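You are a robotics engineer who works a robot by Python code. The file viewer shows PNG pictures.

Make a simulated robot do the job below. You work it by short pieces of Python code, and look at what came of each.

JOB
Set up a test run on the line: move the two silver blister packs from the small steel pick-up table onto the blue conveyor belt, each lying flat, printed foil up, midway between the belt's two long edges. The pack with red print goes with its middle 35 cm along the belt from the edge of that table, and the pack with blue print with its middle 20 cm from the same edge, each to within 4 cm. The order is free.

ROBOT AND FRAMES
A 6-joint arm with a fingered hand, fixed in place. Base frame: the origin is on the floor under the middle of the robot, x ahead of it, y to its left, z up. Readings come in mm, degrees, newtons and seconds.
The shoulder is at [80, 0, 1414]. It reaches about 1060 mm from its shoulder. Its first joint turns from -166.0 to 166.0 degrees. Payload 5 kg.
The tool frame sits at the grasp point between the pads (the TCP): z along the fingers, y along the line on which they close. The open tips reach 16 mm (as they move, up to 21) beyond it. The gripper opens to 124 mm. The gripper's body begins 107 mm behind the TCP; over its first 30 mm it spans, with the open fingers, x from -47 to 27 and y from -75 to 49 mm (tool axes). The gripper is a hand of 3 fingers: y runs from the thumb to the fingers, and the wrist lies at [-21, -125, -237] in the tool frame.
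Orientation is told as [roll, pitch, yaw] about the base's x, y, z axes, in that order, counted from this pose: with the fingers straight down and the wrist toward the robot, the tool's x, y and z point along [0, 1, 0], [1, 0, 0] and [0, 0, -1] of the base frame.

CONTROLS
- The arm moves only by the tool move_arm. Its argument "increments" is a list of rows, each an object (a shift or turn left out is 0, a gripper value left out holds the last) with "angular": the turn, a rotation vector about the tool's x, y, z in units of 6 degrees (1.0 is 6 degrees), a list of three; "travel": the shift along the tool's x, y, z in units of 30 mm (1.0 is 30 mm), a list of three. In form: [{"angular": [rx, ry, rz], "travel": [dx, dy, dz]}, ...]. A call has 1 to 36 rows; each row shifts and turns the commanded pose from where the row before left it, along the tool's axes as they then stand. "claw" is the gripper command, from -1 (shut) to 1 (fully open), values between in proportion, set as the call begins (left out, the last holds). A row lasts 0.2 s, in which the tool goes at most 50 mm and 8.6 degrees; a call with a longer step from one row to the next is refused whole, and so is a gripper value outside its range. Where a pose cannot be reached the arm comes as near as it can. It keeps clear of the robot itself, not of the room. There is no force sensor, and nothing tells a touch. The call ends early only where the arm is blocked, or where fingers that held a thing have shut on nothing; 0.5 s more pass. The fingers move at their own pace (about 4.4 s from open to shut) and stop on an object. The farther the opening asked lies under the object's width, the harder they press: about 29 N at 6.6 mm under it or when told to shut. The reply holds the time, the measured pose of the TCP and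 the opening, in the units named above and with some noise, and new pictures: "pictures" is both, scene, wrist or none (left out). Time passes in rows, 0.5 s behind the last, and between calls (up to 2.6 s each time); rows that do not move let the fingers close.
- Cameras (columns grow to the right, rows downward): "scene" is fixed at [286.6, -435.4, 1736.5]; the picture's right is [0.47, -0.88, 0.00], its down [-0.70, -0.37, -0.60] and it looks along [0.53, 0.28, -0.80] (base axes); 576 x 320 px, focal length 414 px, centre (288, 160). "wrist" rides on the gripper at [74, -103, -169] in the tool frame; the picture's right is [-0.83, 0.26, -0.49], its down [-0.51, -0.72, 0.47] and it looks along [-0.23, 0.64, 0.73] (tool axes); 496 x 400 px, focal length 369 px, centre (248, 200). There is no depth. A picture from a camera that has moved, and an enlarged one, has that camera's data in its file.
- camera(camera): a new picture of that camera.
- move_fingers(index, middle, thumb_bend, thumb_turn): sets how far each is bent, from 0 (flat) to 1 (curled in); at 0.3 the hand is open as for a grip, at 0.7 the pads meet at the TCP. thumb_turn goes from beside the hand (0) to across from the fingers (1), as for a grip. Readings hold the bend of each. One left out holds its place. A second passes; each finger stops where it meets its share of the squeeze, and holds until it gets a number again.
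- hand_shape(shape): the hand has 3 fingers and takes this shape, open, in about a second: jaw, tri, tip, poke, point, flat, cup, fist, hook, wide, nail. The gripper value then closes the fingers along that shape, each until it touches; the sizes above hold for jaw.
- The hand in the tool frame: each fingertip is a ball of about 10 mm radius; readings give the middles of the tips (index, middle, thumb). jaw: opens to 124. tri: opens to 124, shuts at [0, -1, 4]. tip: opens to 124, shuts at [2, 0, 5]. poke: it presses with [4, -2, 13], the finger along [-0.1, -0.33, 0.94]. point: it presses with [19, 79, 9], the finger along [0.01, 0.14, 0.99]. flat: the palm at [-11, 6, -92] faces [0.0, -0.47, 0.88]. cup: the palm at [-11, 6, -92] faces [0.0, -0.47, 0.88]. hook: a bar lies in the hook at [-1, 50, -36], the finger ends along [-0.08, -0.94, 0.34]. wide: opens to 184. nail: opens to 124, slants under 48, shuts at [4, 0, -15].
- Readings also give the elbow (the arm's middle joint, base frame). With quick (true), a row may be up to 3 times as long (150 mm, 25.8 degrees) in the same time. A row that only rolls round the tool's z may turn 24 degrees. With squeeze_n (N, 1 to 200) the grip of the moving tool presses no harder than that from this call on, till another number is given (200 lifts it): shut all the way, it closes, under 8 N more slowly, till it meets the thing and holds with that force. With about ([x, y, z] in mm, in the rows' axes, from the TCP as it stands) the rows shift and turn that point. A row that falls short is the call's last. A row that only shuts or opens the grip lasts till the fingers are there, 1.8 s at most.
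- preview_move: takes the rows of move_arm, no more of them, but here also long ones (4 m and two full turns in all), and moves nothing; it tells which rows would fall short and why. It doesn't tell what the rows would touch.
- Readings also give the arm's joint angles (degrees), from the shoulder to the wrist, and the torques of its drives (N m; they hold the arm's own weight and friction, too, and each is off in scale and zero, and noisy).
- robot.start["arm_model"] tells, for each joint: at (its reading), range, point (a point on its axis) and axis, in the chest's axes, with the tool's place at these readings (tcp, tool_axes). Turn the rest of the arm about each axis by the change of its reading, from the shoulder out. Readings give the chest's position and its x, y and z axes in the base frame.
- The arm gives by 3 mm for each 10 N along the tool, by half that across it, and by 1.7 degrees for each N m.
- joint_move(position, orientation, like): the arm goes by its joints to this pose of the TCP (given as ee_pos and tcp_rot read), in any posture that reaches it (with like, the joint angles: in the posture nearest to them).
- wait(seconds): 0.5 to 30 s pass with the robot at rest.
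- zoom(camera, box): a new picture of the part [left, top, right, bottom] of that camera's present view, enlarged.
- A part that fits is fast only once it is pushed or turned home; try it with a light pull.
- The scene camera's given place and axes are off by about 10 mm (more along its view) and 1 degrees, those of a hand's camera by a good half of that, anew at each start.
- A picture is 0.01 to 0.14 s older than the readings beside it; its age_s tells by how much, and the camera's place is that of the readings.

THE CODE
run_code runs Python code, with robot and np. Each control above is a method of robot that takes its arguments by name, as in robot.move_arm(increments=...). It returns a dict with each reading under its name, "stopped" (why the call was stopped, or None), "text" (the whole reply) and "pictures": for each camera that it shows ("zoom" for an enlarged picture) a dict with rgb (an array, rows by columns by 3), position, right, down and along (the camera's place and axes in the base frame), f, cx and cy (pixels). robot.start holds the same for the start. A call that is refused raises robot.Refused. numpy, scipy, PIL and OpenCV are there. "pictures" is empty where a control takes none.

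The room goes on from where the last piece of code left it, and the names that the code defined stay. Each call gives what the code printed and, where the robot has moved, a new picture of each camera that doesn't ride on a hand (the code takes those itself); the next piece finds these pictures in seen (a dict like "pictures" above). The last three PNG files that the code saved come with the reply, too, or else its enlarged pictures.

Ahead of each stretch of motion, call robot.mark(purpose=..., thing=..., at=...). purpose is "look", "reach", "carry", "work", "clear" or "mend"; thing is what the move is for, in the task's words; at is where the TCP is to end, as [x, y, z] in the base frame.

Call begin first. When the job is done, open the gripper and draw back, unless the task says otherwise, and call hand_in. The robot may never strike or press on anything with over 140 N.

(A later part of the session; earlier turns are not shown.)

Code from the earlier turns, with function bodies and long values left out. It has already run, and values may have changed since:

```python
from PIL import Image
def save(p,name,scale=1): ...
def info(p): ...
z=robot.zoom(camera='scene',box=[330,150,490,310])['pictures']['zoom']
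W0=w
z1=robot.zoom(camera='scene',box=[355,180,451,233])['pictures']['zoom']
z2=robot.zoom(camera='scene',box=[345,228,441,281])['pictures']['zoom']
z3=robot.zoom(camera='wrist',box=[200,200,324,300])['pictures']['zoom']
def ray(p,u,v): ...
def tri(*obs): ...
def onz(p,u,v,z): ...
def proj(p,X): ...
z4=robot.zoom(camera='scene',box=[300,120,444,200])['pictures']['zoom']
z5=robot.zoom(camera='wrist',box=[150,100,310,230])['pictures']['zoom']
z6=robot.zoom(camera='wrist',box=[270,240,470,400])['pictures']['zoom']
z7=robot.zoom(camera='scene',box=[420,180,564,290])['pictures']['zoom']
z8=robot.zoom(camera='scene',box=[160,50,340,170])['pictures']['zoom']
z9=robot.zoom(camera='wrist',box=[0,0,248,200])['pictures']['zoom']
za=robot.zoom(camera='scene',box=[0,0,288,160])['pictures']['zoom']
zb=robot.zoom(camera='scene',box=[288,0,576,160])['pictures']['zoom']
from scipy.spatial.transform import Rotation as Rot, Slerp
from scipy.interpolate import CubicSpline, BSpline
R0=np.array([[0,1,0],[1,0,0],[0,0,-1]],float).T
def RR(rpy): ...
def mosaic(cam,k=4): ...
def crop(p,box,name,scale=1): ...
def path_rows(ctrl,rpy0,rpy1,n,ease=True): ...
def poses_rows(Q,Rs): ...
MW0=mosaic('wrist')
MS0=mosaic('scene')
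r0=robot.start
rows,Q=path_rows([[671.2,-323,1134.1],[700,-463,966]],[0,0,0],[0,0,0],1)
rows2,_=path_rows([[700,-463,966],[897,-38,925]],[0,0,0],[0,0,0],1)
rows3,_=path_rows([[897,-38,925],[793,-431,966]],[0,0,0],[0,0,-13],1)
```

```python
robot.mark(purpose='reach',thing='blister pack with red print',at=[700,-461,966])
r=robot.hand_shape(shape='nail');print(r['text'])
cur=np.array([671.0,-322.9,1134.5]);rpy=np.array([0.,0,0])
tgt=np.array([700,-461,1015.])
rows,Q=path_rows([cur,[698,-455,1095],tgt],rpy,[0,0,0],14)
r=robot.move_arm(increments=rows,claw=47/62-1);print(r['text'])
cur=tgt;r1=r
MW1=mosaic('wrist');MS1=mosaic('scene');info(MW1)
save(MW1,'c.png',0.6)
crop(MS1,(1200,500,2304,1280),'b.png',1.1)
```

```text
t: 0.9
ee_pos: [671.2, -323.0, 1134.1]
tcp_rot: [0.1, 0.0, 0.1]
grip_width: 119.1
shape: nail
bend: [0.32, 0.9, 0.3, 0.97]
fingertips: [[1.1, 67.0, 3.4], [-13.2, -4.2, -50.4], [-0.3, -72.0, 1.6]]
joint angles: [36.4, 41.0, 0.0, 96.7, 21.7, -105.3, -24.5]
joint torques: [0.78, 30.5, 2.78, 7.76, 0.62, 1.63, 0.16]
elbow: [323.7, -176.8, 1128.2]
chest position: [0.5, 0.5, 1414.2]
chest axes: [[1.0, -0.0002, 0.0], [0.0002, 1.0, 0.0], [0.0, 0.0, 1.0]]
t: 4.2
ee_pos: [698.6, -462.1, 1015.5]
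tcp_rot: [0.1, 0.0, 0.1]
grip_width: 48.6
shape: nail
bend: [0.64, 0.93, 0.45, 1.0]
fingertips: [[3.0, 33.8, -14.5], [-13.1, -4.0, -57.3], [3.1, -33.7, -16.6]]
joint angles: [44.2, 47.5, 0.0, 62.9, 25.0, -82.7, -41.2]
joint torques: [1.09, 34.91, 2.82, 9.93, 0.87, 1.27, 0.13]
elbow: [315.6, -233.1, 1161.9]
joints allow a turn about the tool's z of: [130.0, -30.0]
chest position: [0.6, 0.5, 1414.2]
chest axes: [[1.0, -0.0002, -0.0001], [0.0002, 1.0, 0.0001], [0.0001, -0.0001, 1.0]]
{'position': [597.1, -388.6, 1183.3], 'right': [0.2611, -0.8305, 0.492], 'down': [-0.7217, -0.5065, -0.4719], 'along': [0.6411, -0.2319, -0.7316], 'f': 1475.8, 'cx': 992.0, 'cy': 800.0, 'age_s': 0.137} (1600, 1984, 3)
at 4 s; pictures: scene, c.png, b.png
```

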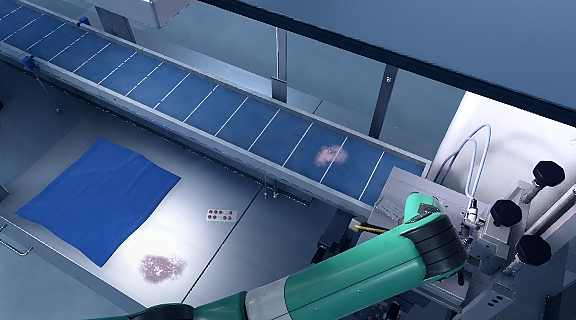

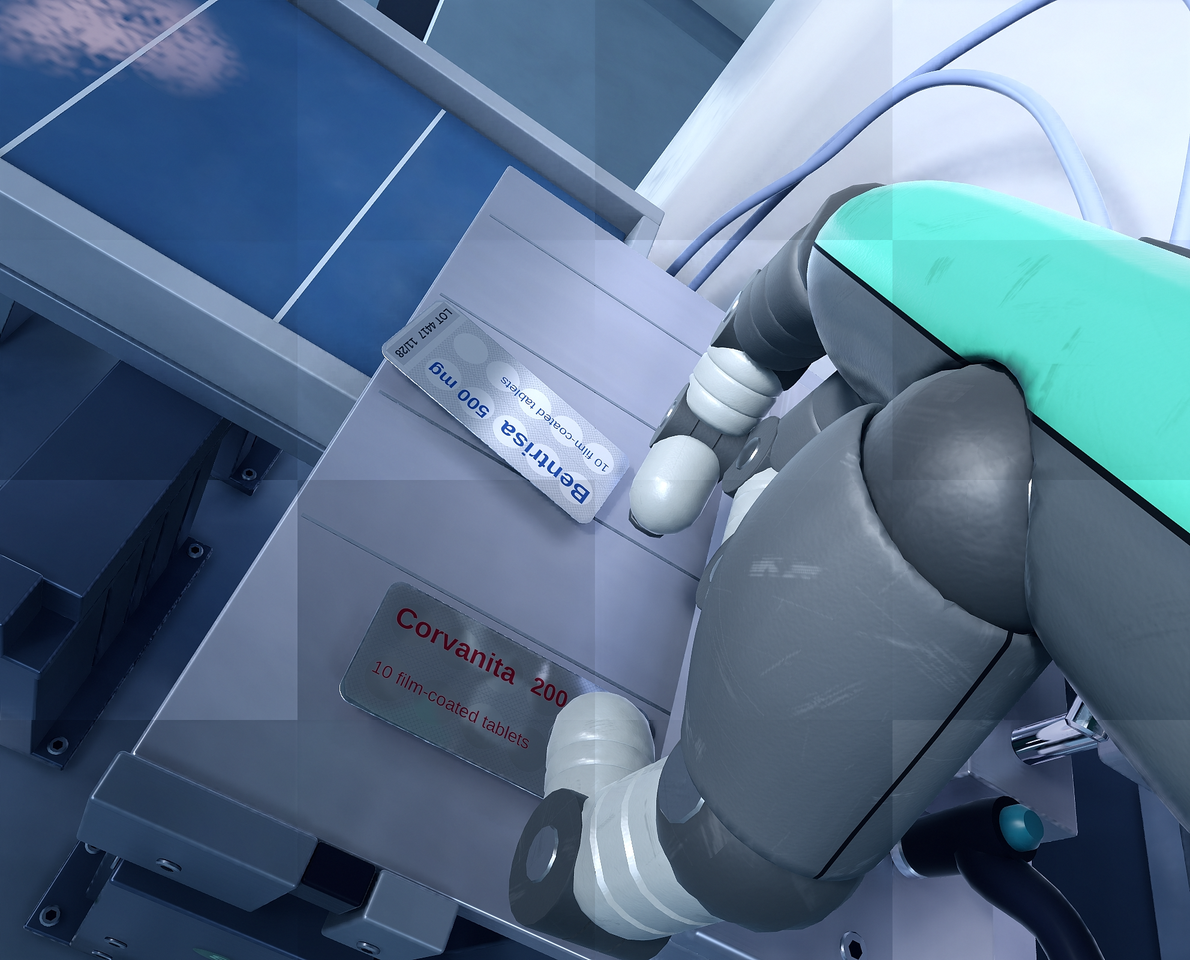

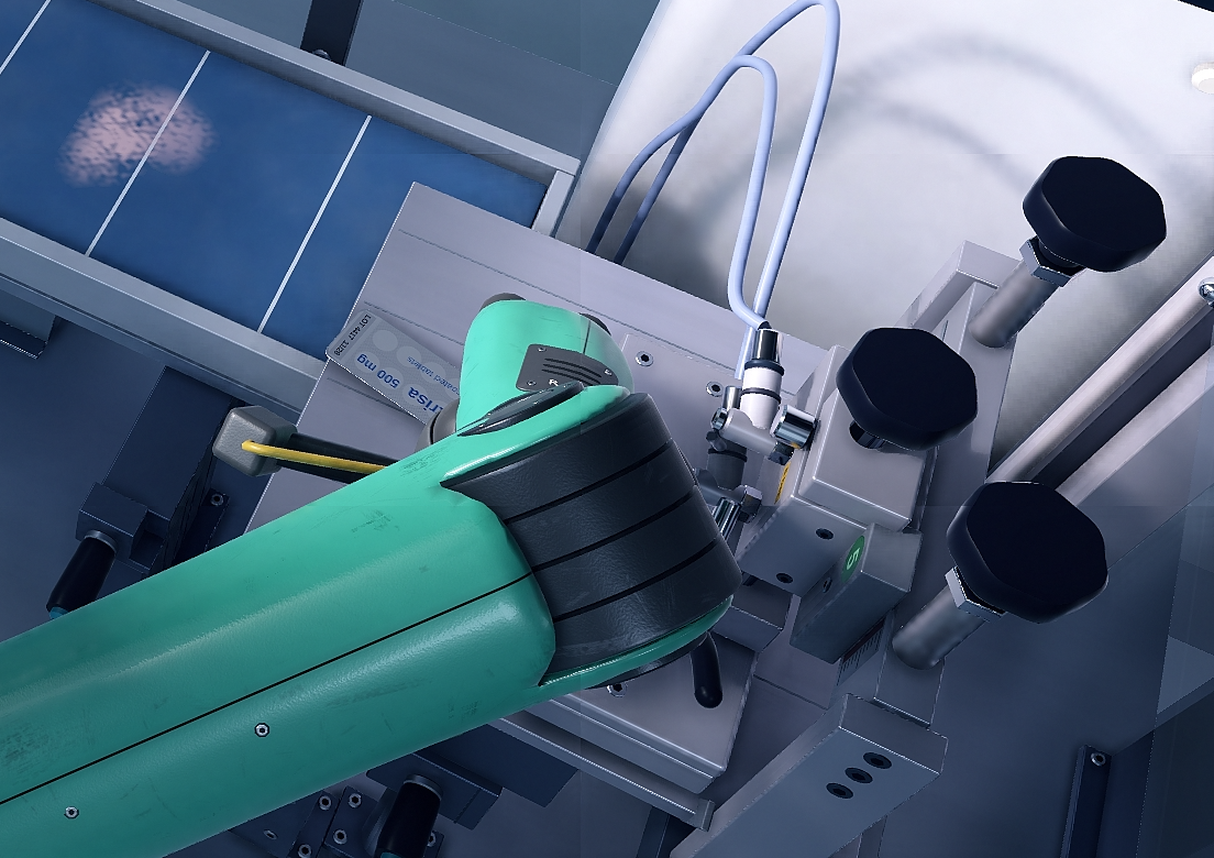

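```python
from PIL import ImageDraw
def s0(u,v): return (1350+u/1.3,600+v/1.3)
def s1(u,v): return (1200+u/1.1,500+v/1.1)
def c(u,v): return (u/0.6,v/0.6)
def fromz(p,M,u,v): return ((u/2-p['cx'])/p['f']*M['f']+M['cx'],(v/2-p['cy'])/p['f']*M['f']+M['cy'])
IM={'S':MS0,'S1':MS1,'W0':MW0,'W1':MW1}
OB={
'g0':{'S':fromz(z4,MS0,725,459),'W0':fromz(z5,MW0,728,635),'W1':c(490,215)},
'gA':{'S':fromz(z1,MS0,333,165),'W0':fromz(z3,MW0,465,270),'W1':c(441,294)},
'gB':{'S':fromz(z1,MS0,233,373),'W0':fromz(z3,MW0,377,555),'W1':c(380,392)},
'gC':{'S':fromz(z2,MS0,247,19),'W0':c(561,746),'W1':c(302,515)},
'l1':{'S':fromz(z4,MS0,672,252),'W0':fromz(z5,MW0,581,329),'W1':c(443,111)},
'l2':{'S1':s1(208,52),'W0':fromz(z9,MW0,743,466)},
'l3':{'S':fromz(z8,MS0,910,388),'W0':fromz(z9,MW0,490,305)},
'l4':{'S':fromz(z8,MS0,734,317),'W0':fromz(z9,MW0,213,128)},
'sc1':{'S':s0(102,376),'W0':c(365,595),'W1':c(248,474)},
'sc2':{'S':s0(61,460),'W0':c(330,661),'W1':c(196,550)},
'sc3':{'S':fromz(z,MS0,263,494),'W0':c(245,823),'W1':c(57,745)},
'sc4':{'S':s0(13,727),'W0':c(338,924),'W1':c(49,915)},
'fl':{'S':fromz(z7,MS0,453,312),'W0':fromz(z6,MW0,798,522)},
'fh':{'S':fromz(z7,MS0,496,237),'W0':fromz(z6,MW0,944,425)},
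'teal':{'S':fromz(z7,MS0,473,486),'W0':fromz(z6,MW0,762,788),'W1':c(1022,825)},
'ps':{'S':s0(534,682),'W1':c(853,946)},
'post':{'S':fromz(zb,MS0,402,318),'W0':c(680,68)},
}
def sheet(items,name,h=20,k=4,cols=8):
    n=len(items);rows_=(n+cols-1)//cols;S=2*h*k
    im=Image.new('RGB',(cols*S,rows_*S));d=ImageDraw.Draw(im)
    for i,(lab,p,(u,v)) in enumerate(items):
        t=Image.fromarray(p['rgb']).transform((S,S),Image.EXTENT,(u-h,v-h,u+h,v+h),Image.BICUBIC)
        a=np.asarray(t).astype(float);lo,hi=np.percentile(a,[0.5,99.5]);t=Image.fromarray(np.clip((a-lo)/(hi-lo+1)*255,0,255).astype(np.uint8))
        x,y=(i%cols)*S,(i//cols)*S;im.paste(t,(x,y));d.ellipse([x+S/2-2,y+S/2-2,x+S/2+2,y+S/2+2],outline='red');d.text((x+2,y+2),lab,fill='yellow')
    im.save(name)
sheet([(n+k,IM[k],uv) for n,o in OB.items() for k,uv in o.items()],'a.png')
for n,o in OB.items():
    if 'W0' in o and 'W1' in o: print(n,tri((MW0,*o['W0']),(MW1,*o['W1'])))
def drawtips(M,r,box,name,scale):
    im=Image.fromarray(M['rgb']);d=ImageDraw.Draw(im);R=RR(r['tcp_rot'])
    for t in r['fingertips']:
        X=np.array(r['ee_pos'])+R@np.array(t);u,v=proj(M,X);rad=10*M['f']/((X-M['position'])@M['along'])
        d.ellipse([u-rad,v-rad,u+rad,v+rad],outline='red');d.ellipse([u-2,v-2,u+2,v+2],fill='red')
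    im=im.crop(box);im.resize((int(im.width*scale),int(im.height*scale)),Image.LANCZOS).save(name)
drawtips(MW1,r1,(500,450,1300,1450),'b.png',1.2)
drawtips(MW0,r0,(900,500,1400,900),'c.png',1.5)
```

```text
g0 (array([ 877. , -382.5,  963.8]), [np.float64(0.34382810219073645), np.float64(0.34382810219065685)])
gA (array([ 827.1, -382.9,  962.8]), [np.float64(0.45736447096535976), np.float64(0.4573644709655573)])
gB (array([ 776.2, -383.2,  962.4]), [np.float64(0.6320719770590358), np.float64(0.6320719770588599)])
gC (array([ 725.4, -383.1,  961.9]), [np.float64(0.6623824145281405), np.float64(0.6623824145281402)])
l1 (array([ 975.6, -337.4,  922.4]), [np.float64(0.5103343555866305), np.float64(0.5103343555864932)])
sc1 (array([ 971.3, -319.1,  538.2]), [np.float64(5.795284447385871), np.float64(5.79528444738587)])
sc2 (array([ 903.5, -319.6,  523. ]), [np.float64(4.094294602292917), np.float64(4.094294602292944)])
sc3 (array([ 748.9, -319.8,  519.3]), [np.float64(0.8347759707730436), np.float64(0.8347759707727583)])
sc4 (array([ 653.1, -373.3,  759.2]), [np.float64(14.707114065694121), np.float64(14.707114065694224)])
teal (array([ 704.5, -571.8, 1033.2]), [np.float64(0.17152387732084293), np.float64(0.17152387732063143)])
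at 4 s; pictures: a.png, b.png, c.png
```

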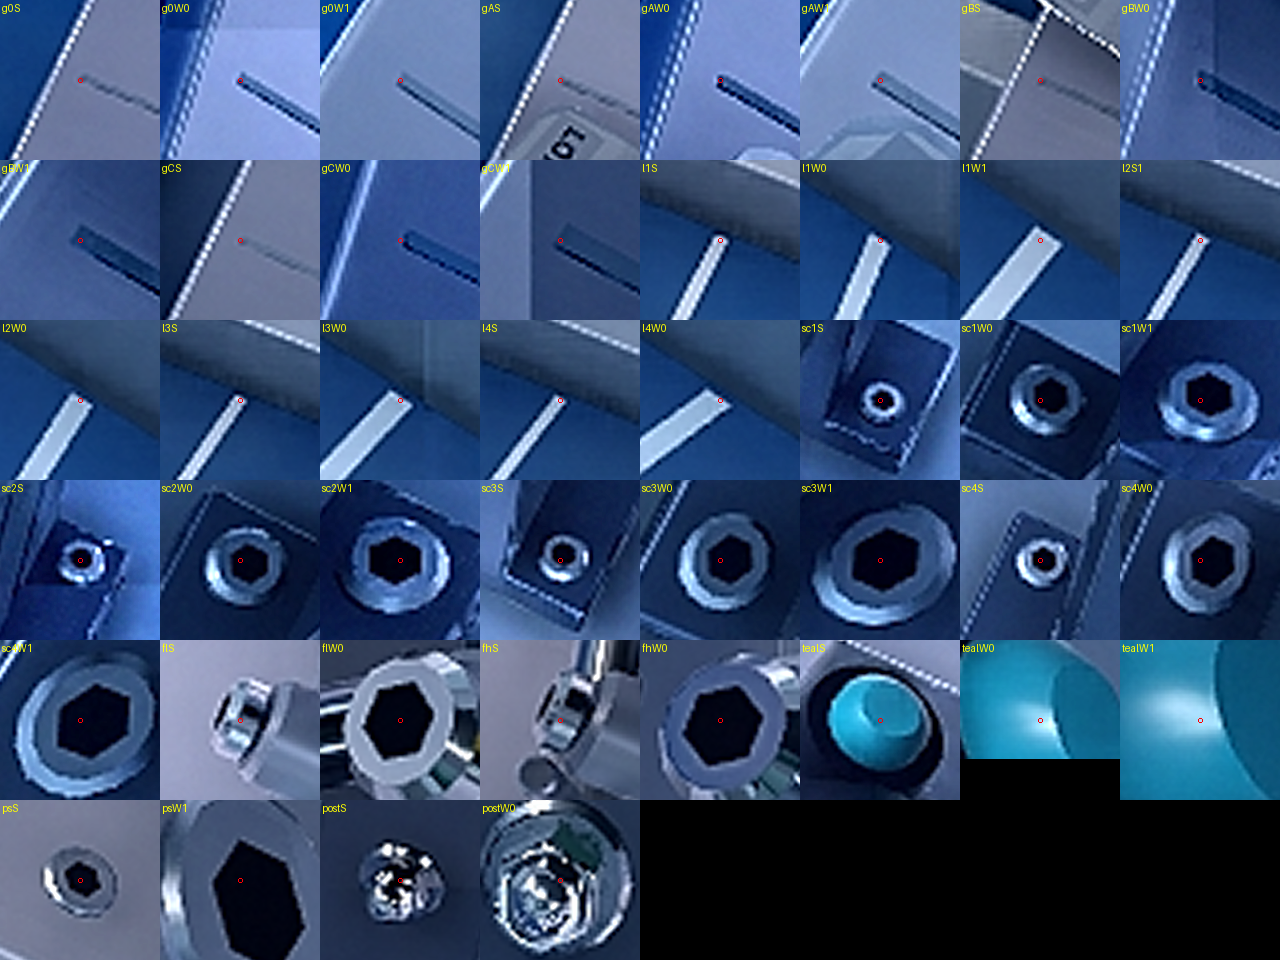

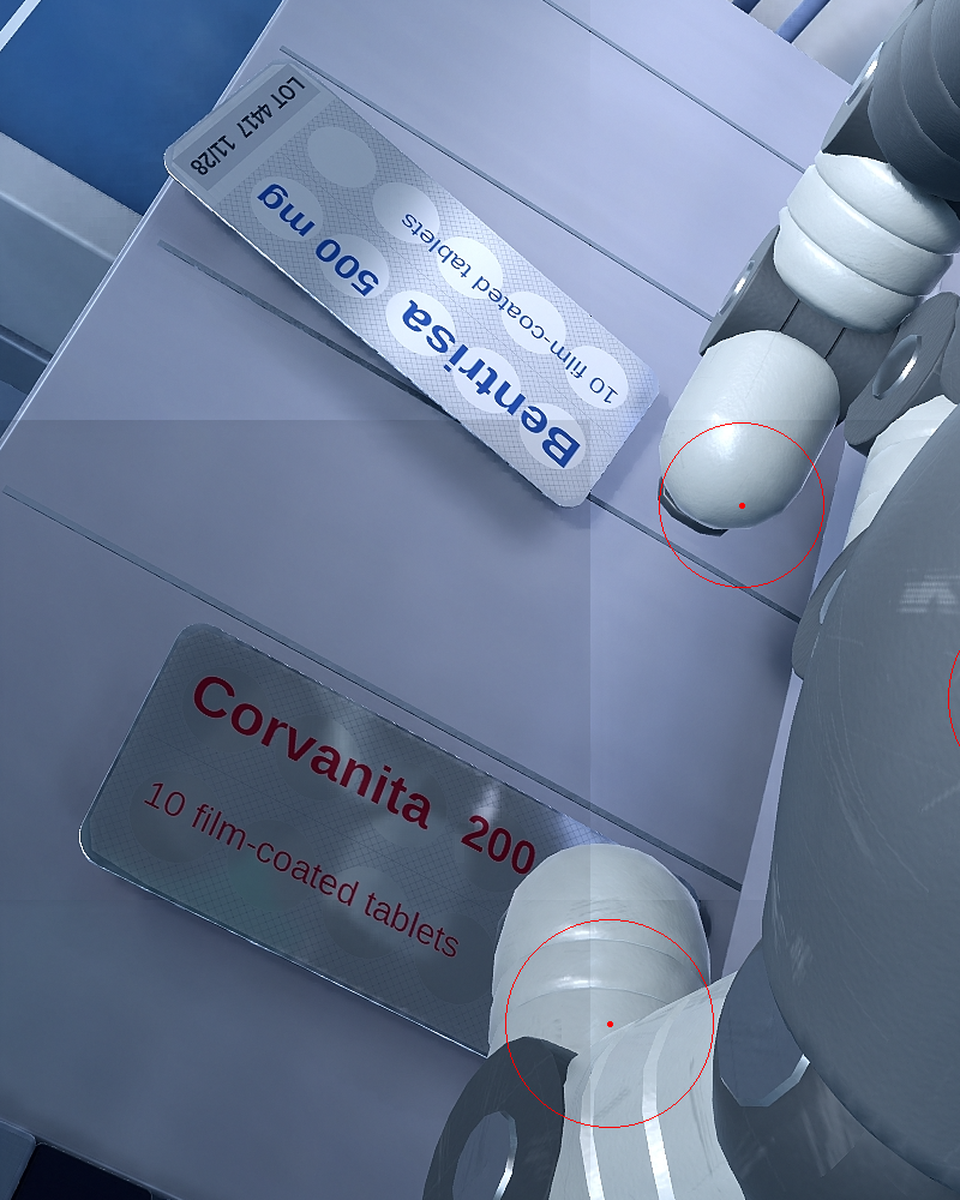

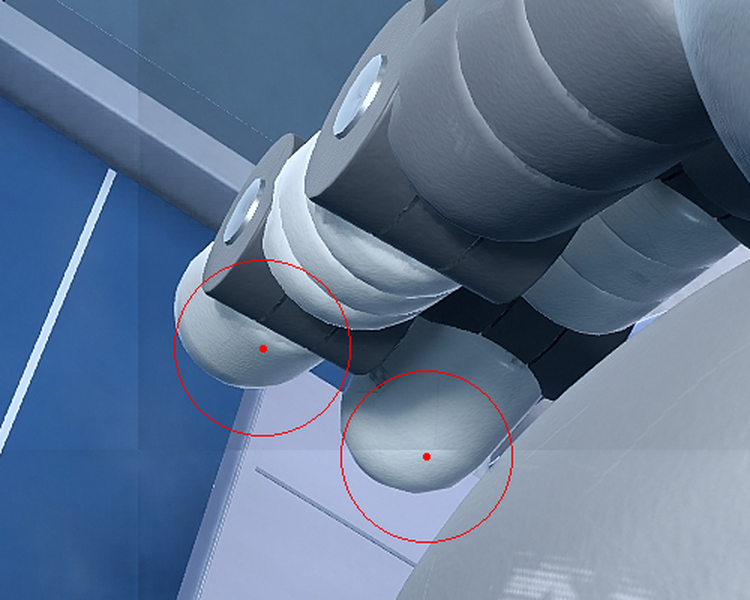

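```python
from scipy.ndimage import map_coordinates, gaussian_filter
from scipy.optimize import least_squares
def circfit(M,c0,r0_,a0,a1,w=7):
    G=[gaussian_filter(M['rgb'][...,i].astype(float),0.8) for i in range(3)];pts=[]
    for a in np.radians(np.linspace(a0,a1,50)):
        rr=np.arange(r0_-w,r0_+w,0.25);x=c0[0]+rr*np.cos(a);y=c0[1]+rr*np.sin(a)
        g=sum(np.gradient(map_coordinates(Gi,[y-0.5,x-0.5],order=1))**2 for Gi in G);i=np.argmax(g);pts.append((x[i],y[i]))
    pts=np.array(pts);f=least_squares(lambda p:np.linalg.norm(pts-p[:2],axis=1)-p[2],[*c0,r0_],loss='soft_l1',f_scale=0.5)
    return f.x,pts
T={}
T['W0i']=circfit(MW0,(900+255/1.5,500+308/1.5),53,70,205)
T['W0m']=circfit(MW0,(900+420/1.5,500+414/1.5),52,55,190)
T['W1i']=circfit(MW1,(500+735/1.2,450+452/1.2),63,30,195,w=4)
T['W1t']=circfit(MW1,(500+601/1.2,450+950/1.2),89,190,350)
im=Image.new('RGB',(1200,1200))
for i,(k,(p,pts)) in enumerate(T.items()):
    print(k,p);M=IM[k[:2]];h=120;sc=600/(2*h)
    t=Image.fromarray(M['rgb']).transform((600,600),Image.EXTENT,(p[0]-h,p[1]-h,p[0]+h,p[1]+h),Image.BICUBIC);d=ImageDraw.Draw(t)
    d.ellipse([300-p[2]*sc,300-p[2]*sc,300+p[2]*sc,300+p[2]*sc],outline='red')
    for q in pts:
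        x,y=(q-p[:2])*sc+300;d.ellipse([x-1,y-1,x+1,y+1],fill='yellow')
    im.paste(t,((i%2)*600,(i//2)*600))
im.save('a.png')
```

```text
W0i [1069.3  705.5   53. ]
W0m [1178.7  776.7   52. ]
W1i [1109.9  830.9   60.8]
W1t [1001.8 1237.7   84.9]
at 4 s; pictures: a.png
```

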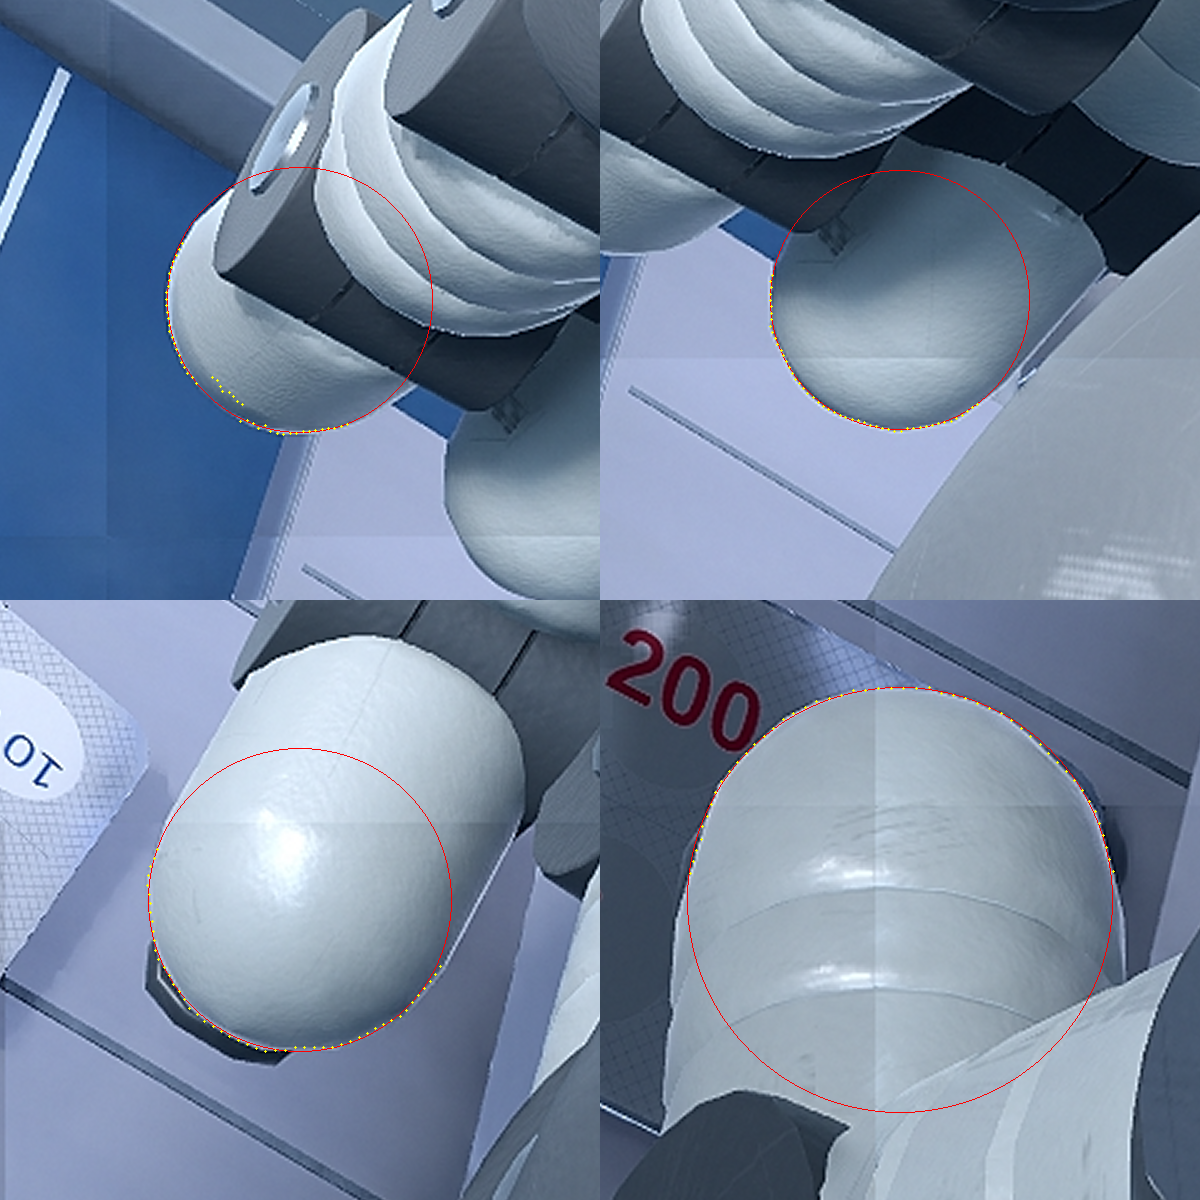

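```python
CORR={('sc1','S'):(2,0),('sc1','W0'):(9,-4),('sc1','W1'):(10,-4),('sc2','W0'):(9,3),('sc2','W1'):(-5,-2),('sc3','S'):(3,-5),('sc3','W0'):(9,-1),('sc3','W1'):(6,0),('sc4','S'):(3,0),('sc4','W0'):(13,0),('ps','S'):(2,-1),('ps','W1'):(19,22),('post','S'):(-5,10),('post','W0'):(-14,22),('fh','W0'):(4,5),('fh','S'):(-5,-10),('fl','S'):(-8,-10),('fl','W0'):(-2,0),('gA','W1'):(-3,-3),('gB','W1'):(-4,-4),('gC','W1'):(1,-3),('gC','W0'):(5,-1),('l1','W1'):(8,-5),('l1','S'):(2,-3),('l1','W0'):(1,-2),('l2','S1'):(3,-2),('l3','W0'):(3,-2),('l3','S'):(1,-1),('l4','S'):(1,-1),('l4','W0'):(2,-1)}
OB2={n:{k:np.array(uv)+np.array(CORR.get((n,k),(0,0)))/4 for k,uv in o.items()} for n,o in OB.items() if n!='teal'}
del OB2['sc4']['W1']
def b1(u,v): return np.array((500+u/1.2,450+v/1.2))
OB2['bg']={'S':fromz(z1,MS0,327,320),'W0':fromz(z3,MW0,492,490),'W1':b1(272,196)}
OB2['r0']={'S':fromz(z2,MS0,397,249),'W1':b1(175,803)}
OB2['r00']={'S':fromz(z2,MS0,697,297),'W1':b1(522,857)}
OB2['b0']={'S':fromz(z1,MS0,657,459),'W1':b1(596,385)}
RD={'W0':r0,'W1':r1}
TIPS=[('W0',0,T['W0i'][1]),('W0',1,T['W0m'][1]),('W1',0,T['W1i'][1]),('W1',2,T['W1t'][1])]
def adj(M,p,q=None):
    C=np.array([M['right'],M['down'],M['along']]).T;U,_,V=np.linalg.svd(C);C=U@V
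    o=np.array(M['position'])+C@p[:3];C=C@Rot.from_rotvec(p[3:6],degrees=True).as_matrix()
    if q is not None: o=o+q[:3];C=Rot.from_rotvec(q[3:],degrees=True).as_matrix()@C
    N=dict(M);N.update(position=o,right=C[:,0],down=C[:,1],along=C[:,2]);return N
def BA(OB2,usetips=True,verbose=True):
    names=list(OB2);views=list(RD);nv=len(views)
    X0=np.array([tri(*[(IM[k],*uv) for k,uv in OB2[n].items()])[0] for n in names])
    def un(x):
        cams={k:adj(IM[k],x[:6]) for k in IM if k[0]=='S'}
        for i,k in enumerate(views): cams[k]=adj(IM[k],x[6:12],x[14+6*i:20+6*i])
        return cams,dict(zip(names,x[14+6*nv:].reshape(-1,3)))
    def res(x):
        cams,X=un(x);R=[x[:3]/[8,8,15],x[3:6]/0.8,x[6:9]/[5,5,8],x[9:12]/0.5,(x[12:14]-[9,10])/0.5]
        for i in range(nv): R.append(x[14+6*i:20+6*i]/[.4,.4,.4,.06,.06,.06])
        for n in names:
            for k,uv in OB2[n].items(): R.append((proj(cams[k],X[n])-uv)/0.8)
        for grp in (['g0','gA','gB','gC'],['l1','l2','l3','l4']):
            zz=np.array([X[n][2] for n in grp]);R.append((zz-zz.mean())/0.1)
            P=np.array([X[n] for n in grp]);R.append(np.diff(P,2,axis=0).ravel()/0.5)
        if usetips:
          for k,i,pts in TIPS:
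            r=RD[k];cam=adj(IM[k],x[6:12]);Xc=np.array(r['ee_pos'])+RR(r['tcp_rot'])@np.array(r['fingertips'][i])
            for u,v in pts[::7]:
                o,d=ray(cam,u,v);R.append([(np.linalg.norm(np.cross(Xc-o,d))-x[12+(i==2)])/0.3])
        return np.concatenate(R)
    x0=np.r_[np.zeros(12),9,10,np.zeros(6*nv),X0.ravel()]
    f=least_squares(res,x0,loss='soft_l1',f_scale=2,x_scale='jac',max_nfev=60)
    f=least_squares(res,f.x,loss='cauchy',f_scale=2.5,x_scale='jac',max_nfev=40)
    cams,X=un(f.x);sd=np.sqrt(np.diag(np.linalg.pinv(f.jac.T@f.jac)))
    with np.printoptions(precision=2):
        print('cost',f.cost,'scene',f.x[:6],'wrist',f.x[6:12],'rad',f.x[12:14],'\nnoise',f.x[14:14+6*nv])
    for j,n in enumerate(names):
        if verbose or n in('gC','l3'): print(n,X[n],sd[14+6*nv+3*j:17+6*nv+3*j],{k:np.round(proj(cams[k],X[n])-uv,1).tolist() for k,uv in OB2[n].items()})
    return f.x,cams,X
_=BA(OB2,False,False)
xb,cams,X=BA(OB2)
```

```text
cost 107.37649330373446 scene [  1.21 -14.45  -3.47  -0.8   -0.3    0.26] wrist [-1.27  3.93  0.98 -0.44  0.13  0.38] rad [ 9. 10.] 
noise [-0.12 -0.12  0.08 -0.02 -0.01 -0.01  0.1   0.12 -0.1   0.02  0.01 -0.  ]
gC [ 719.3 -385.1  962.1] [6.2 5.  6.5] {'S': [0.6, 0.4], 'W0': [0.3, 0.3], 'W1': [-0.3, -0.3]}
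l3 [ 968.9 -142.1  920.8] [6.9 5.6 6.7] {'S': [0.4, 0.6], 'W0': [-0.3, -0.1]}
cost 127.0404111775141 scene [  2.44 -12.72 -13.11  -0.64  -0.67  -0.1 ] wrist [ 1.23  4.95 -7.62 -0.02 -0.16  0.11] rad [ 9.17 10.31] 
noise [-0.64 -0.26  0.11 -0.04  0.02 -0.03  0.59  0.26 -0.13  0.02  0.01 -0.  ]
g0 [ 866.1 -383.3  969. ] [2.  0.7 1.6] {'S': [0.0, -1.9], 'W0': [-0.2, -0.2], 'W1': [-0.0, 0.6]}
gA [ 815.8 -383.4  969. ] [1.7 0.7 1.6] {'S': [0.1, -0.6], 'W0': [-0.2, 0.3], 'W1': [0.0, 0.3]}
gB [ 765.3 -383.6  969. ] [1.5 0.7 1.6] {'S': [0.4, 0.3], 'W0': [-0.3, 0.3], 'W1': [0.1, -0.6]}
gC [ 715.  -383.7  969. ] [1.3 0.7 1.6] {'S': [0.6, 0.5], 'W0': [0.3, 0.8], 'W1': [-0.3, -0.7]}
l1 [ 963.6 -338.6  928.6] [2.5 0.8 1.9] {'S': [0.2, -2.2], 'W0': [0.3, 0.5], 'W1': [-0.7, 0.3]}
l2 [ 963.1 -238.3  928.6] [2.4 1.  1.9] {'S1': [0.1, -0.9], 'W0': [0.4, 0.0]}
l3 [ 962.9 -138.2  928.6] [2.5 1.3 1.9] {'S': [0.5, 0.7], 'W0': [-0.3, -0.2]}
l4 [962.6 -38.1 928.6] [2.6 1.7 1.9] {'S': [0.9, 2.4], 'W0': [-0.2, -0.6]}
sc1 [ 963.4 -319.5  528.8] [5.1 1.8 8.4] {'S': [-0.4, 1.3], 'W0': [0.7, -1.0], 'W1': [-14.7, 22.2]}
sc2 [ 910.1 -316.6  503.9] [4.1 1.9 6.9] {'S': [-0.8, 0.5], 'W0': [0.2, -21.9], 'W1': [0.2, -0.1]}
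sc3 [ 738.1 -320.3  530.9] [2.7 1.8 5.7] {'S': [-14.3, 31.5], 'W0': [-0.0, 0.3], 'W1': [0.1, -0.3]}
sc4 [ 665.3 -379.8  721.3] [2.  1.5 4.1] {'S': [10.3, -0.2], 'W0': [-0.2, 0.1]}
fl [ 724.6 -535.1 1078.1] [1.4 1.3 1.6] {'S': [-0.4, 1.9], 'W0': [0.2, -0.5]}
fh [ 736.2 -535.6 1109. ] [1.4 1.2 1.4] {'S': [-0.2, 0.6], 'W0': [0.1, -0.3]}
ps [ 660.  -546.6 1009.8] [1.3 1.3 1.7] {'S': [-0.1, 0.1], 'W1': [0.0, -0.0]}
post [1050.8 -288.  1074.2] [3.2 1.  1.7] {'S': [-0.6, -0.9], 'W0': [0.2, 0.5]}
bg [ 779.5 -394.6  975.7] [1.6 0.7 1.7] {'S': [-0.2, -0.1], 'W0': [-0.4, 0.3], 'W1': [0.3, -0.1]}
r0 [ 684.1 -422.2  974.4] [1.8 0.9 3.3] {'S': [-0.1, 0.2], 'W1': [0.0, -0.0]}
r00 [ 701.1 -469.6  972.4] [1.5 1.1 2.2] {'S': [0.1, -0.3], 'W1': [-0.1, 0.1]}
b0 [ 782.3 -455.5  974.4] [2.  0.9 2.1] {'S': [-0.3, -1.8], 'W1': [0.1, 0.4]}
at 4 s; pictures: none, as the robot has not moved
```

```python
for n in('sc1','sc2','sc3'): OB2[n].pop('W0',None)
OB2['sc4']={'S':np.array(s0(13,727))+[.75,0],'W1':np.array(c(49,915))+[13/4,0]}
OB2['ps']['S']=np.array(fromz(z2,MS0,932,539))
_=BA(OB2,False,True)
xb,cams,X=BA(OB2)
```

```text
cost 23.745804339026744 scene [-3.95 -5.62  1.97 -0.34  0.09 -0.43] wrist [ 1.01  2.3   1.86 -0.52 -0.08  0.29] rad [ 9. 10.] 
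noise [-0.08 -0.09  0.08 -0.01 -0.03 -0.02  0.08  0.08 -0.08  0.01  0.03  0.01]
g0 [ 872.  -386.3  961.8] [6.2 5.1 6.4] {'S': [0.0, -0.6], 'W0': [0.0, -0.0], 'W1': [-0.1, 0.1]}
gA [ 821.9 -386.1  961.8] [6.  5.  6.4] {'S': [0.1, 0.0], 'W0': [-0.0, 0.2], 'W1': [-0.1, 0.2]}
gB [ 771.6 -386.   961.8] [5.9 4.9 6.4] {'S': [0.2, 0.4], 'W0': [-0.2, -0.1], 'W1': [0.1, -0.3]}
gC [ 721.4 -385.8  961.8] [5.9 4.9 6.4] {'S': [0.2, 0.3], 'W0': [0.3, 0.2], 'W1': [-0.2, -0.2]}
l1 [ 971.  -342.4  919.7] [6.4 5.4 6.7] {'S': [-0.1, -0.2], 'W0': [-0.1, 0.0], 'W1': [-0.1, 0.2]}
l2 [ 971.1 -242.   919.6] [6.6 5.4 6.7] {'S1': [-0.2, -0.3], 'W0': [0.5, -0.1]}
l3 [ 971.3 -141.7  919.7] [6.8 5.6 6.7] {'S': [-0.2, -0.1], 'W0': [-0.0, 0.1]}
l4 [971.6 -41.4 919.7] [7.  5.8 6.7] {'S': [-0.2, 0.2], 'W0': [0.1, -0.0]}
sc1 [ 869.3 -343.2  713.5] [21.   6.5 35.3] {'S': [0.5, -0.2], 'W1': [-0.2, 0.1]}
sc2 [ 815.1 -342.5  709.3] [10.2  5.6 18.1] {'S': [-0.0, -0.0], 'W1': [0.0, 0.0]}
sc3 [ 698.3 -343.5  721.7] [6.4 5.2 8.3] {'S': [0.5, 0.3], 'W1': [-0.2, -0.1]}
sc4 [ 629.8 -382.1  824.3] [6. 5. 7.] {'S': [-4.1, -0.3], 'W1': [0.3, 0.1]}
fl [ 728.8 -535.1 1073.2] [5.8 4.9 6.4] {'S': [-0.3, 0.7], 'W0': [0.2, -0.3]}
fh [ 740.3 -535.3 1103.9] [5.8 4.9 6.3] {'S': [0.2, -0.9], 'W0': [-0.2, 0.4]}
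ps [ 647.4 -507.1 1050.3] [5.7 4.8 6.2] {'S': [0.2, -12.7], 'W1': [-0.1, 0.1]}
post [1055.  -291.7 1067.6] [6.8 5.5 6.6] {'S': [0.5, 0.8], 'W0': [-0.1, -0.4]}
bg [ 785.6 -397.   968.8] [6.  5.  6.4] {'S': [-0.1, 0.2], 'W0': [-0.2, 0.1], 'W1': [0.2, -0.1]}
r0 [ 690.1 -424.   967.8] [6.  4.9 6.8] {'S': [-0.2, 0.2], 'W1': [0.1, -0.1]}
r00 [ 706.2 -471.2  967.1] [5.9 4.9 6.5] {'S': [-0.2, 0.3], 'W1': [0.1, -0.1]}
b0 [ 787.7 -457.9  967.8] [6.  5.  6.5] {'S': [-0.1, -0.5], 'W1': [0.0, 0.2]}
cost 43.91406797340648 scene [-5.98 -2.53 -8.22 -0.14 -0.15 -0.66] wrist [ 1.61  4.47 -8.08 -0.13 -0.26  0.16] rad [ 9.2  10.33] 
noise [-0.48 -0.22  0.1  -0.02 -0.   -0.04  0.49  0.2  -0.11  0.02  0.04  0.01]
g0 [ 866.2 -383.2  968.5] [2.1 0.7 1.8] {'S': [0.2, -0.8], 'W0': [-0.1, -0.4], 'W1': [-0.1, 0.5]}
gA [ 815.8 -383.3  968.5] [1.8 0.7 1.8] {'S': [0.2, -0.0], 'W0': [-0.1, 0.1], 'W1': [-0.1, 0.3]}
gB [ 765.3 -383.4  968.5] [1.5 0.7 1.8] {'S': [0.2, 0.4], 'W0': [-0.2, 0.1], 'W1': [0.1, -0.5]}
gC [ 715.  -383.5  968.5] [1.3 0.7 1.8] {'S': [0.2, 0.4], 'W0': [0.4, 0.7], 'W1': [-0.2, -0.6]}
l1 [ 964.5 -338.4  927.4] [2.6 0.8 2.1] {'S': [-0.2, -0.3], 'W0': [0.1, 0.0], 'W1': [-0.2, 0.3]}
l2 [ 964.2 -238.   927.3] [2.7 1.  2.1] {'S1': [-0.3, -0.3], 'W0': [0.5, -0.2]}
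l3 [ 964.  -137.6  927.4] [2.8 1.5 2.1] {'S': [-0.2, -0.0], 'W0': [-0.1, 0.0]}
l4 [964.  -37.1 927.4] [3.  2.  2.1] {'S': [-0.2, 0.3], 'W0': [0.1, -0.0]}
sc1 [ 859.7 -340.1  727.1] [19.2  3.7 33. ] {'S': [0.6, -0.3], 'W1': [-0.3, 0.1]}
sc2 [ 809.9 -338.8  714.8] [ 8.4  2.2 17.3] {'S': [-0.1, -0.1], 'W1': [0.0, 0.1]}
sc3 [ 692.4 -340.7  727.9] [2.1 1.4 5.4] {'S': [0.5, 0.3], 'W1': [-0.2, -0.1]}
sc4 [ 623.6 -380.1  830.9] [1.4 1.1 3.4] {'S': [-3.9, -0.3], 'W1': [0.3, 0.1]}
fl [ 723.3 -533.3 1079.3] [1.4 1.3 1.7] {'S': [-0.2, 0.7], 'W0': [0.2, -0.3]}
fh [ 734.6 -533.5 1110.1] [1.4 1.4 1.6] {'S': [0.2, -0.9], 'W0': [-0.2, 0.4]}
ps [ 641.2 -505.6 1056.6] [1.  1.2 1.6] {'S': [0.2, -12.3], 'W1': [-0.1, 0.1]}
post [1048.4 -287.6 1075.2] [3.5 1.  1.7] {'S': [0.5, 0.8], 'W0': [-0.1, -0.4]}
bg [ 779.5 -394.4  975.3] [1.6 0.7 1.8] {'S': [0.0, 0.1], 'W0': [-0.2, 0.1], 'W1': [0.2, -0.1]}
r0 [ 683.5 -422.   974.9] [1.7 0.9 3.2] {'S': [-0.3, 0.3], 'W1': [0.1, -0.1]}
r00 [ 700.  -469.1  973.7] [1.5 1.1 2.2] {'S': [-0.2, 0.5], 'W1': [0.1, -0.1]}
b0 [ 781.7 -455.3  974.6] [2.  0.9 2.2] {'S': [-0.1, -0.4], 'W1': [0.0, 0.2]}
at 4 s; pictures: none, as the robot has not moved
```

```python
OB2.pop('sc4');OB2['ps']['S']=np.array(s0(534,682))+[.5,-.25]
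xb,cams,X=BA(OB2)
zt=X['gC'][2];zp=zt+6.3
PK={}
for n,pts,p in [('blue',[(328,181),(222,308),(630,585),(735,445)],z1),('red',[(397,108),(320,280),(808,510),(874,325)],z2)]:
    P=np.array([onz(cams['S'],*fromz(p,MS0,u,v),zp) for u,v in pts]);PK[n]=P
    a=(P[0]+P[1]-P[2]-P[3]);print(n,P,P.mean(0),[round(np.linalg.norm(P[i]-P[(i+1)%4]),1) for i in range(4)],'yaw',np.degrees(np.arctan2(-a[0],a[1])))
print('red edges W1',[onz(cams['W1'],*b1(u,v),zp) for u,v in[(100,867),(480,1052),(210,629),(600,835),(130,728)]])
R=RR(r1['tcp_rot']);cam=adj(MW1,xb[6:12])
for uv,xx in [((1070,887),3),((1049,866),8),((1097,897),-2)]:
    o,d=ray(cam,*uv);o=R.T@(o-r1['ee_pos']);d=R.T@d;print('nail',o+d*(xx-o[0])/d[0])
print('table edge',onz(cams['S'],*fromz(z4,MS0,752,371),zt),onz(cams['S'],*fromz(z2,MS0,70,343),zt))
crop(MS1,(1000,400,1800,900),'a.png',1.5)
crop(MW1,(700,100,1200,500),'b.png',2)
zz=robot.zoom(camera='wrist',box=[236,175,320,243])['pictures']['zoom'];save(zz,'c.png',2)
```

```text
cost 27.019526844043767 scene [-6.47 -1.72 -8.01 -0.11 -0.12 -0.71] wrist [ 1.59  4.35 -8.15 -0.16 -0.26  0.15] rad [ 9.2  10.34] 
noise [-0.5  -0.21  0.09 -0.02 -0.01 -0.04  0.51  0.2  -0.1   0.02  0.04  0.01]
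g0 [ 866.1 -383.2  968.6] [2.1 0.7 1.8] {'S': [0.1, -0.8], 'W0': [-0.1, -0.3], 'W1': [-0.1, 0.5]}
gA [ 815.7 -383.3  968.6] [1.8 0.7 1.8] {'S': [0.2, -0.1], 'W0': [-0.0, 0.1], 'W1': [-0.1, 0.3]}
gB [ 765.2 -383.4  968.6] [1.5 0.7 1.8] {'S': [0.2, 0.3], 'W0': [-0.2, 0.1], 'W1': [0.1, -0.4]}
gC [ 714.9 -383.5  968.6] [1.3 0.7 1.8] {'S': [0.1, 0.1], 'W0': [0.4, 0.6], 'W1': [-0.2, -0.5]}
l1 [ 964.5 -338.5  927.3] [2.6 0.8 2.1] {'S': [-0.2, -0.1], 'W0': [0.1, -0.0], 'W1': [-0.2, 0.3]}
l2 [ 964.1 -238.   927.3] [2.6 1.  2.1] {'S1': [-0.3, -0.3], 'W0': [0.5, -0.2]}
l3 [ 963.9 -137.6  927.3] [2.8 1.5 2.1] {'S': [-0.2, -0.1], 'W0': [-0.1, 0.1]}
l4 [963.8 -37.2 927.3] [3.  2.  2.1] {'S': [-0.1, 0.1], 'W0': [0.1, 0.0]}
sc1 [ 862.3 -339.7  722.4] [19.8  3.7 34. ] {'S': [0.3, -0.1], 'W1': [-0.1, 0.1]}
sc2 [ 806.9 -339.5  720.8] [ 8.   2.1 16.3] {'S': [-0.1, -0.1], 'W1': [0.0, 0.1]}
sc3 [ 691.9 -340.9  729.3] [2.1 1.4 5.3] {'S': [0.2, 0.2], 'W1': [-0.1, -0.1]}
fl [ 723.1 -533.2 1079.4] [1.4 1.3 1.7] {'S': [-0.2, 0.5], 'W0': [0.1, -0.2]}
fh [ 734.5 -533.4 1110.3] [1.4 1.4 1.6] {'S': [0.3, -1.2], 'W0': [-0.2, 0.4]}
ps [ 658.9 -545.3 1011.6] [1.2 1.3 1.7] {'S': [-0.1, 0.2], 'W1': [0.0, -0.1]}
post [1048.  -287.6 1075.3] [3.5 1.  1.7] {'S': [0.5, 0.9], 'W0': [-0.2, -0.5]}
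bg [ 779.4 -394.4  975.4] [1.6 0.7 1.8] {'S': [-0.1, 0.0], 'W0': [-0.2, 0.1], 'W1': [0.2, -0.1]}
r0 [ 683.8 -422.1  974.2] [1.7 0.9 3.2] {'S': [-0.3, 0.2], 'W1': [0.1, -0.1]}
r00 [ 700.1 -469.1  973.5] [1.5 1.1 2.2] {'S': [-0.2, 0.4], 'W1': [0.1, -0.1]}
b0 [ 781.7 -455.4  974.6] [2.  0.9 2.2] {'S': [-0.1, -0.5], 'W1': [0.0, 0.2]}
blue [[ 807.6 -384.1  974.9]
 [ 773.  -377.   974.9]
 [ 755.2 -459.4  974.9]
 [ 790.6 -466.7  974.9]] [ 781.6 -421.8  974.9] [np.float64(35.3), np.float64(84.3), np.float64(36.1), np.float64(84.3)] yaw -11.925795335665539
red [[ 708.  -412.7  974.9]
 [ 672.2 -412.9  974.9]
 [ 672.9 -497.2  974.9]
 [ 709.  -496.5  974.9]] [ 690.5 -454.8  974.9] [np.float64(35.8), np.float64(84.2), np.float64(36.2), np.float64(83.8)] yaw 0.5839926598174344
red edges W1 [array([ 671.9, -417.1,  974.9]), array([ 672.3, -471.5,  974.9]), array([ 707.5, -416.1,  974.9]), array([ 708.1, -478.9,  974.9]), array([ 689.7, -412.7,  974.9])]
nail [ 3.  28.8 -5.2]
nail [ 8.  28.8 -6.9]
nail [-2.  30.2 -4.8]
table edge [ 898.8 -379.4  968.6] [ 644.7 -380.5  968.6]
at 4 s; pictures: a.png, b.png, c.png
```

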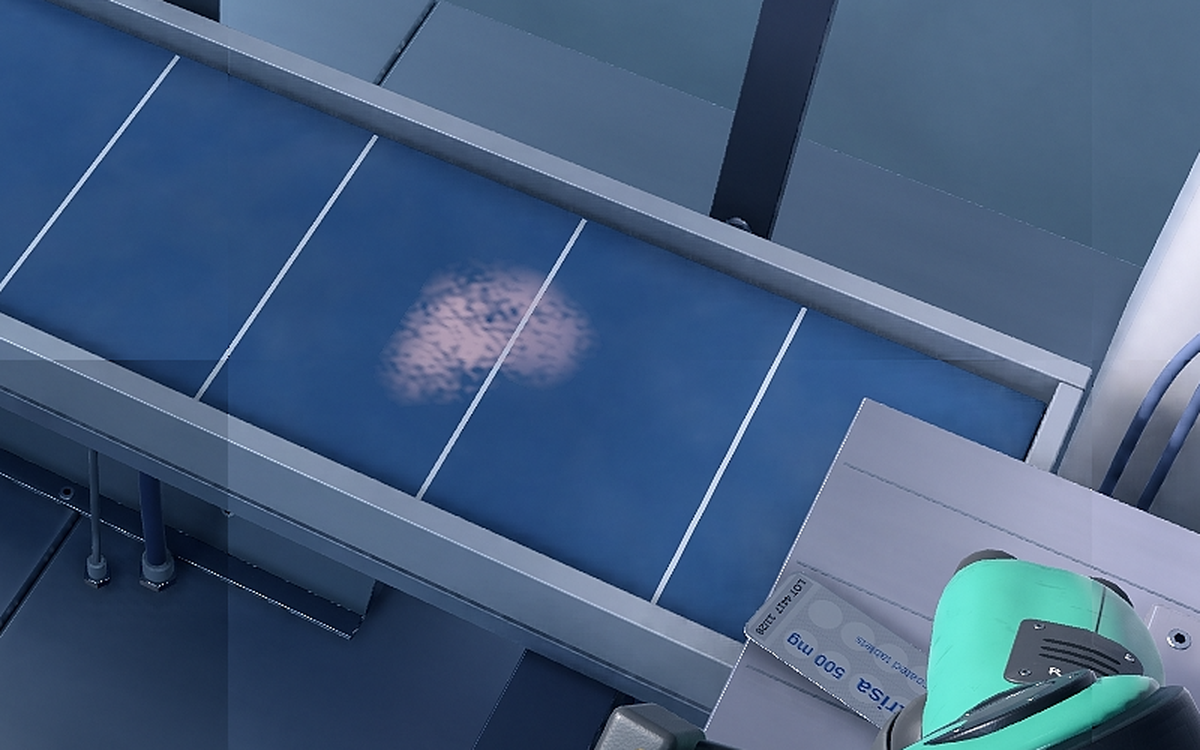

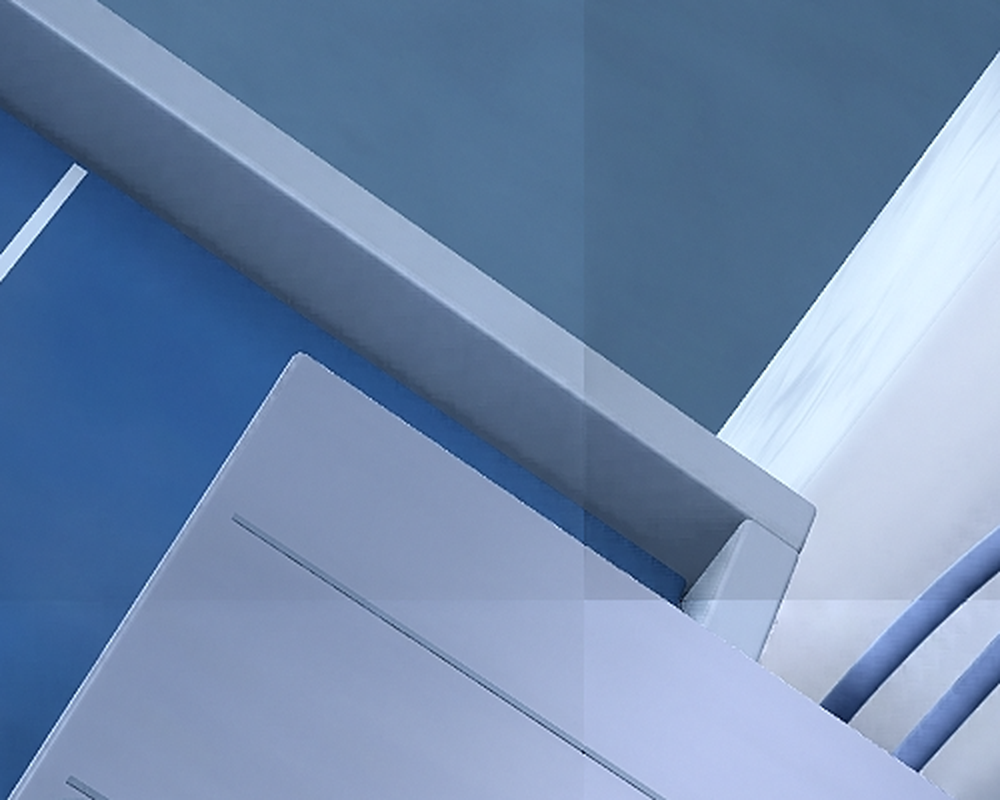

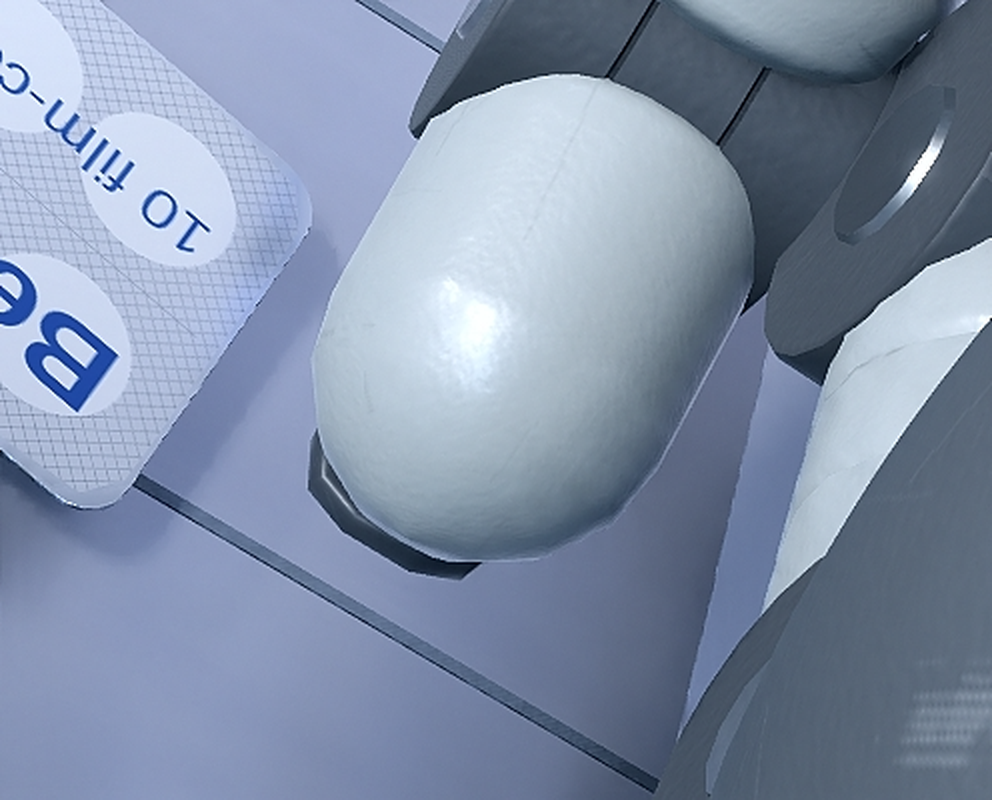

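```python
def brief(r): print({k:r[k] for k in('stopped','ee_pos','tcp_rot','grip_width','bend','fingertips','joint torques')})
robot.mark(purpose='reach',thing='blister pack with red print',at=[690,-457,963])
cur=np.array(r1['ee_pos']);tgt=np.array([690.3,-456.6,962.8])
rows,Q=path_rows([cur,[690.3,-456.6,998],[690.3,-456.6,980],tgt],[0.1,0,0.1],[0,0.6,0.5],8)
r=robot.move_arm(increments=rows);brief(r1);brief(r);r2=r
MW2=mosaic('wrist')
save(MW2,'c.png',0.6)
zz=robot.zoom(camera='wrist',box=[180,180,360,340])['pictures']['zoom'];save(zz,'a.png',2)
```

```text
{'stopped': None, 'ee_pos': [698.6, -462.1, 1015.5], 'tcp_rot': [0.1, 0.0, 0.1], 'grip_width': 48.6, 'bend': [0.64, 0.93, 0.45, 1.0], 'fingertips': [[3.0, 33.8, -14.5], [-13.1, -4.0, -57.3], [3.1, -33.7, -16.6]], 'joint torques': [1.09, 34.91, 2.82, 9.93, 0.87, 1.27, 0.13]}
{'stopped': None, 'ee_pos': [691.6, -455.6, 963.3], 'tcp_rot': [-0.2, 0.4, 0.6], 'grip_width': 48.5, 'bend': [0.65, 0.93, 0.45, 1.0], 'fingertips': [[2.3, 33.1, -15.3], [-13.1, -4.0, -57.3], [3.1, -33.7, -16.6]], 'joint torques': [1.76, 31.74, 2.91, 8.42, 0.62, 0.96, 0.13]}
at 6 s; pictures: scene, c.png, a.png
```

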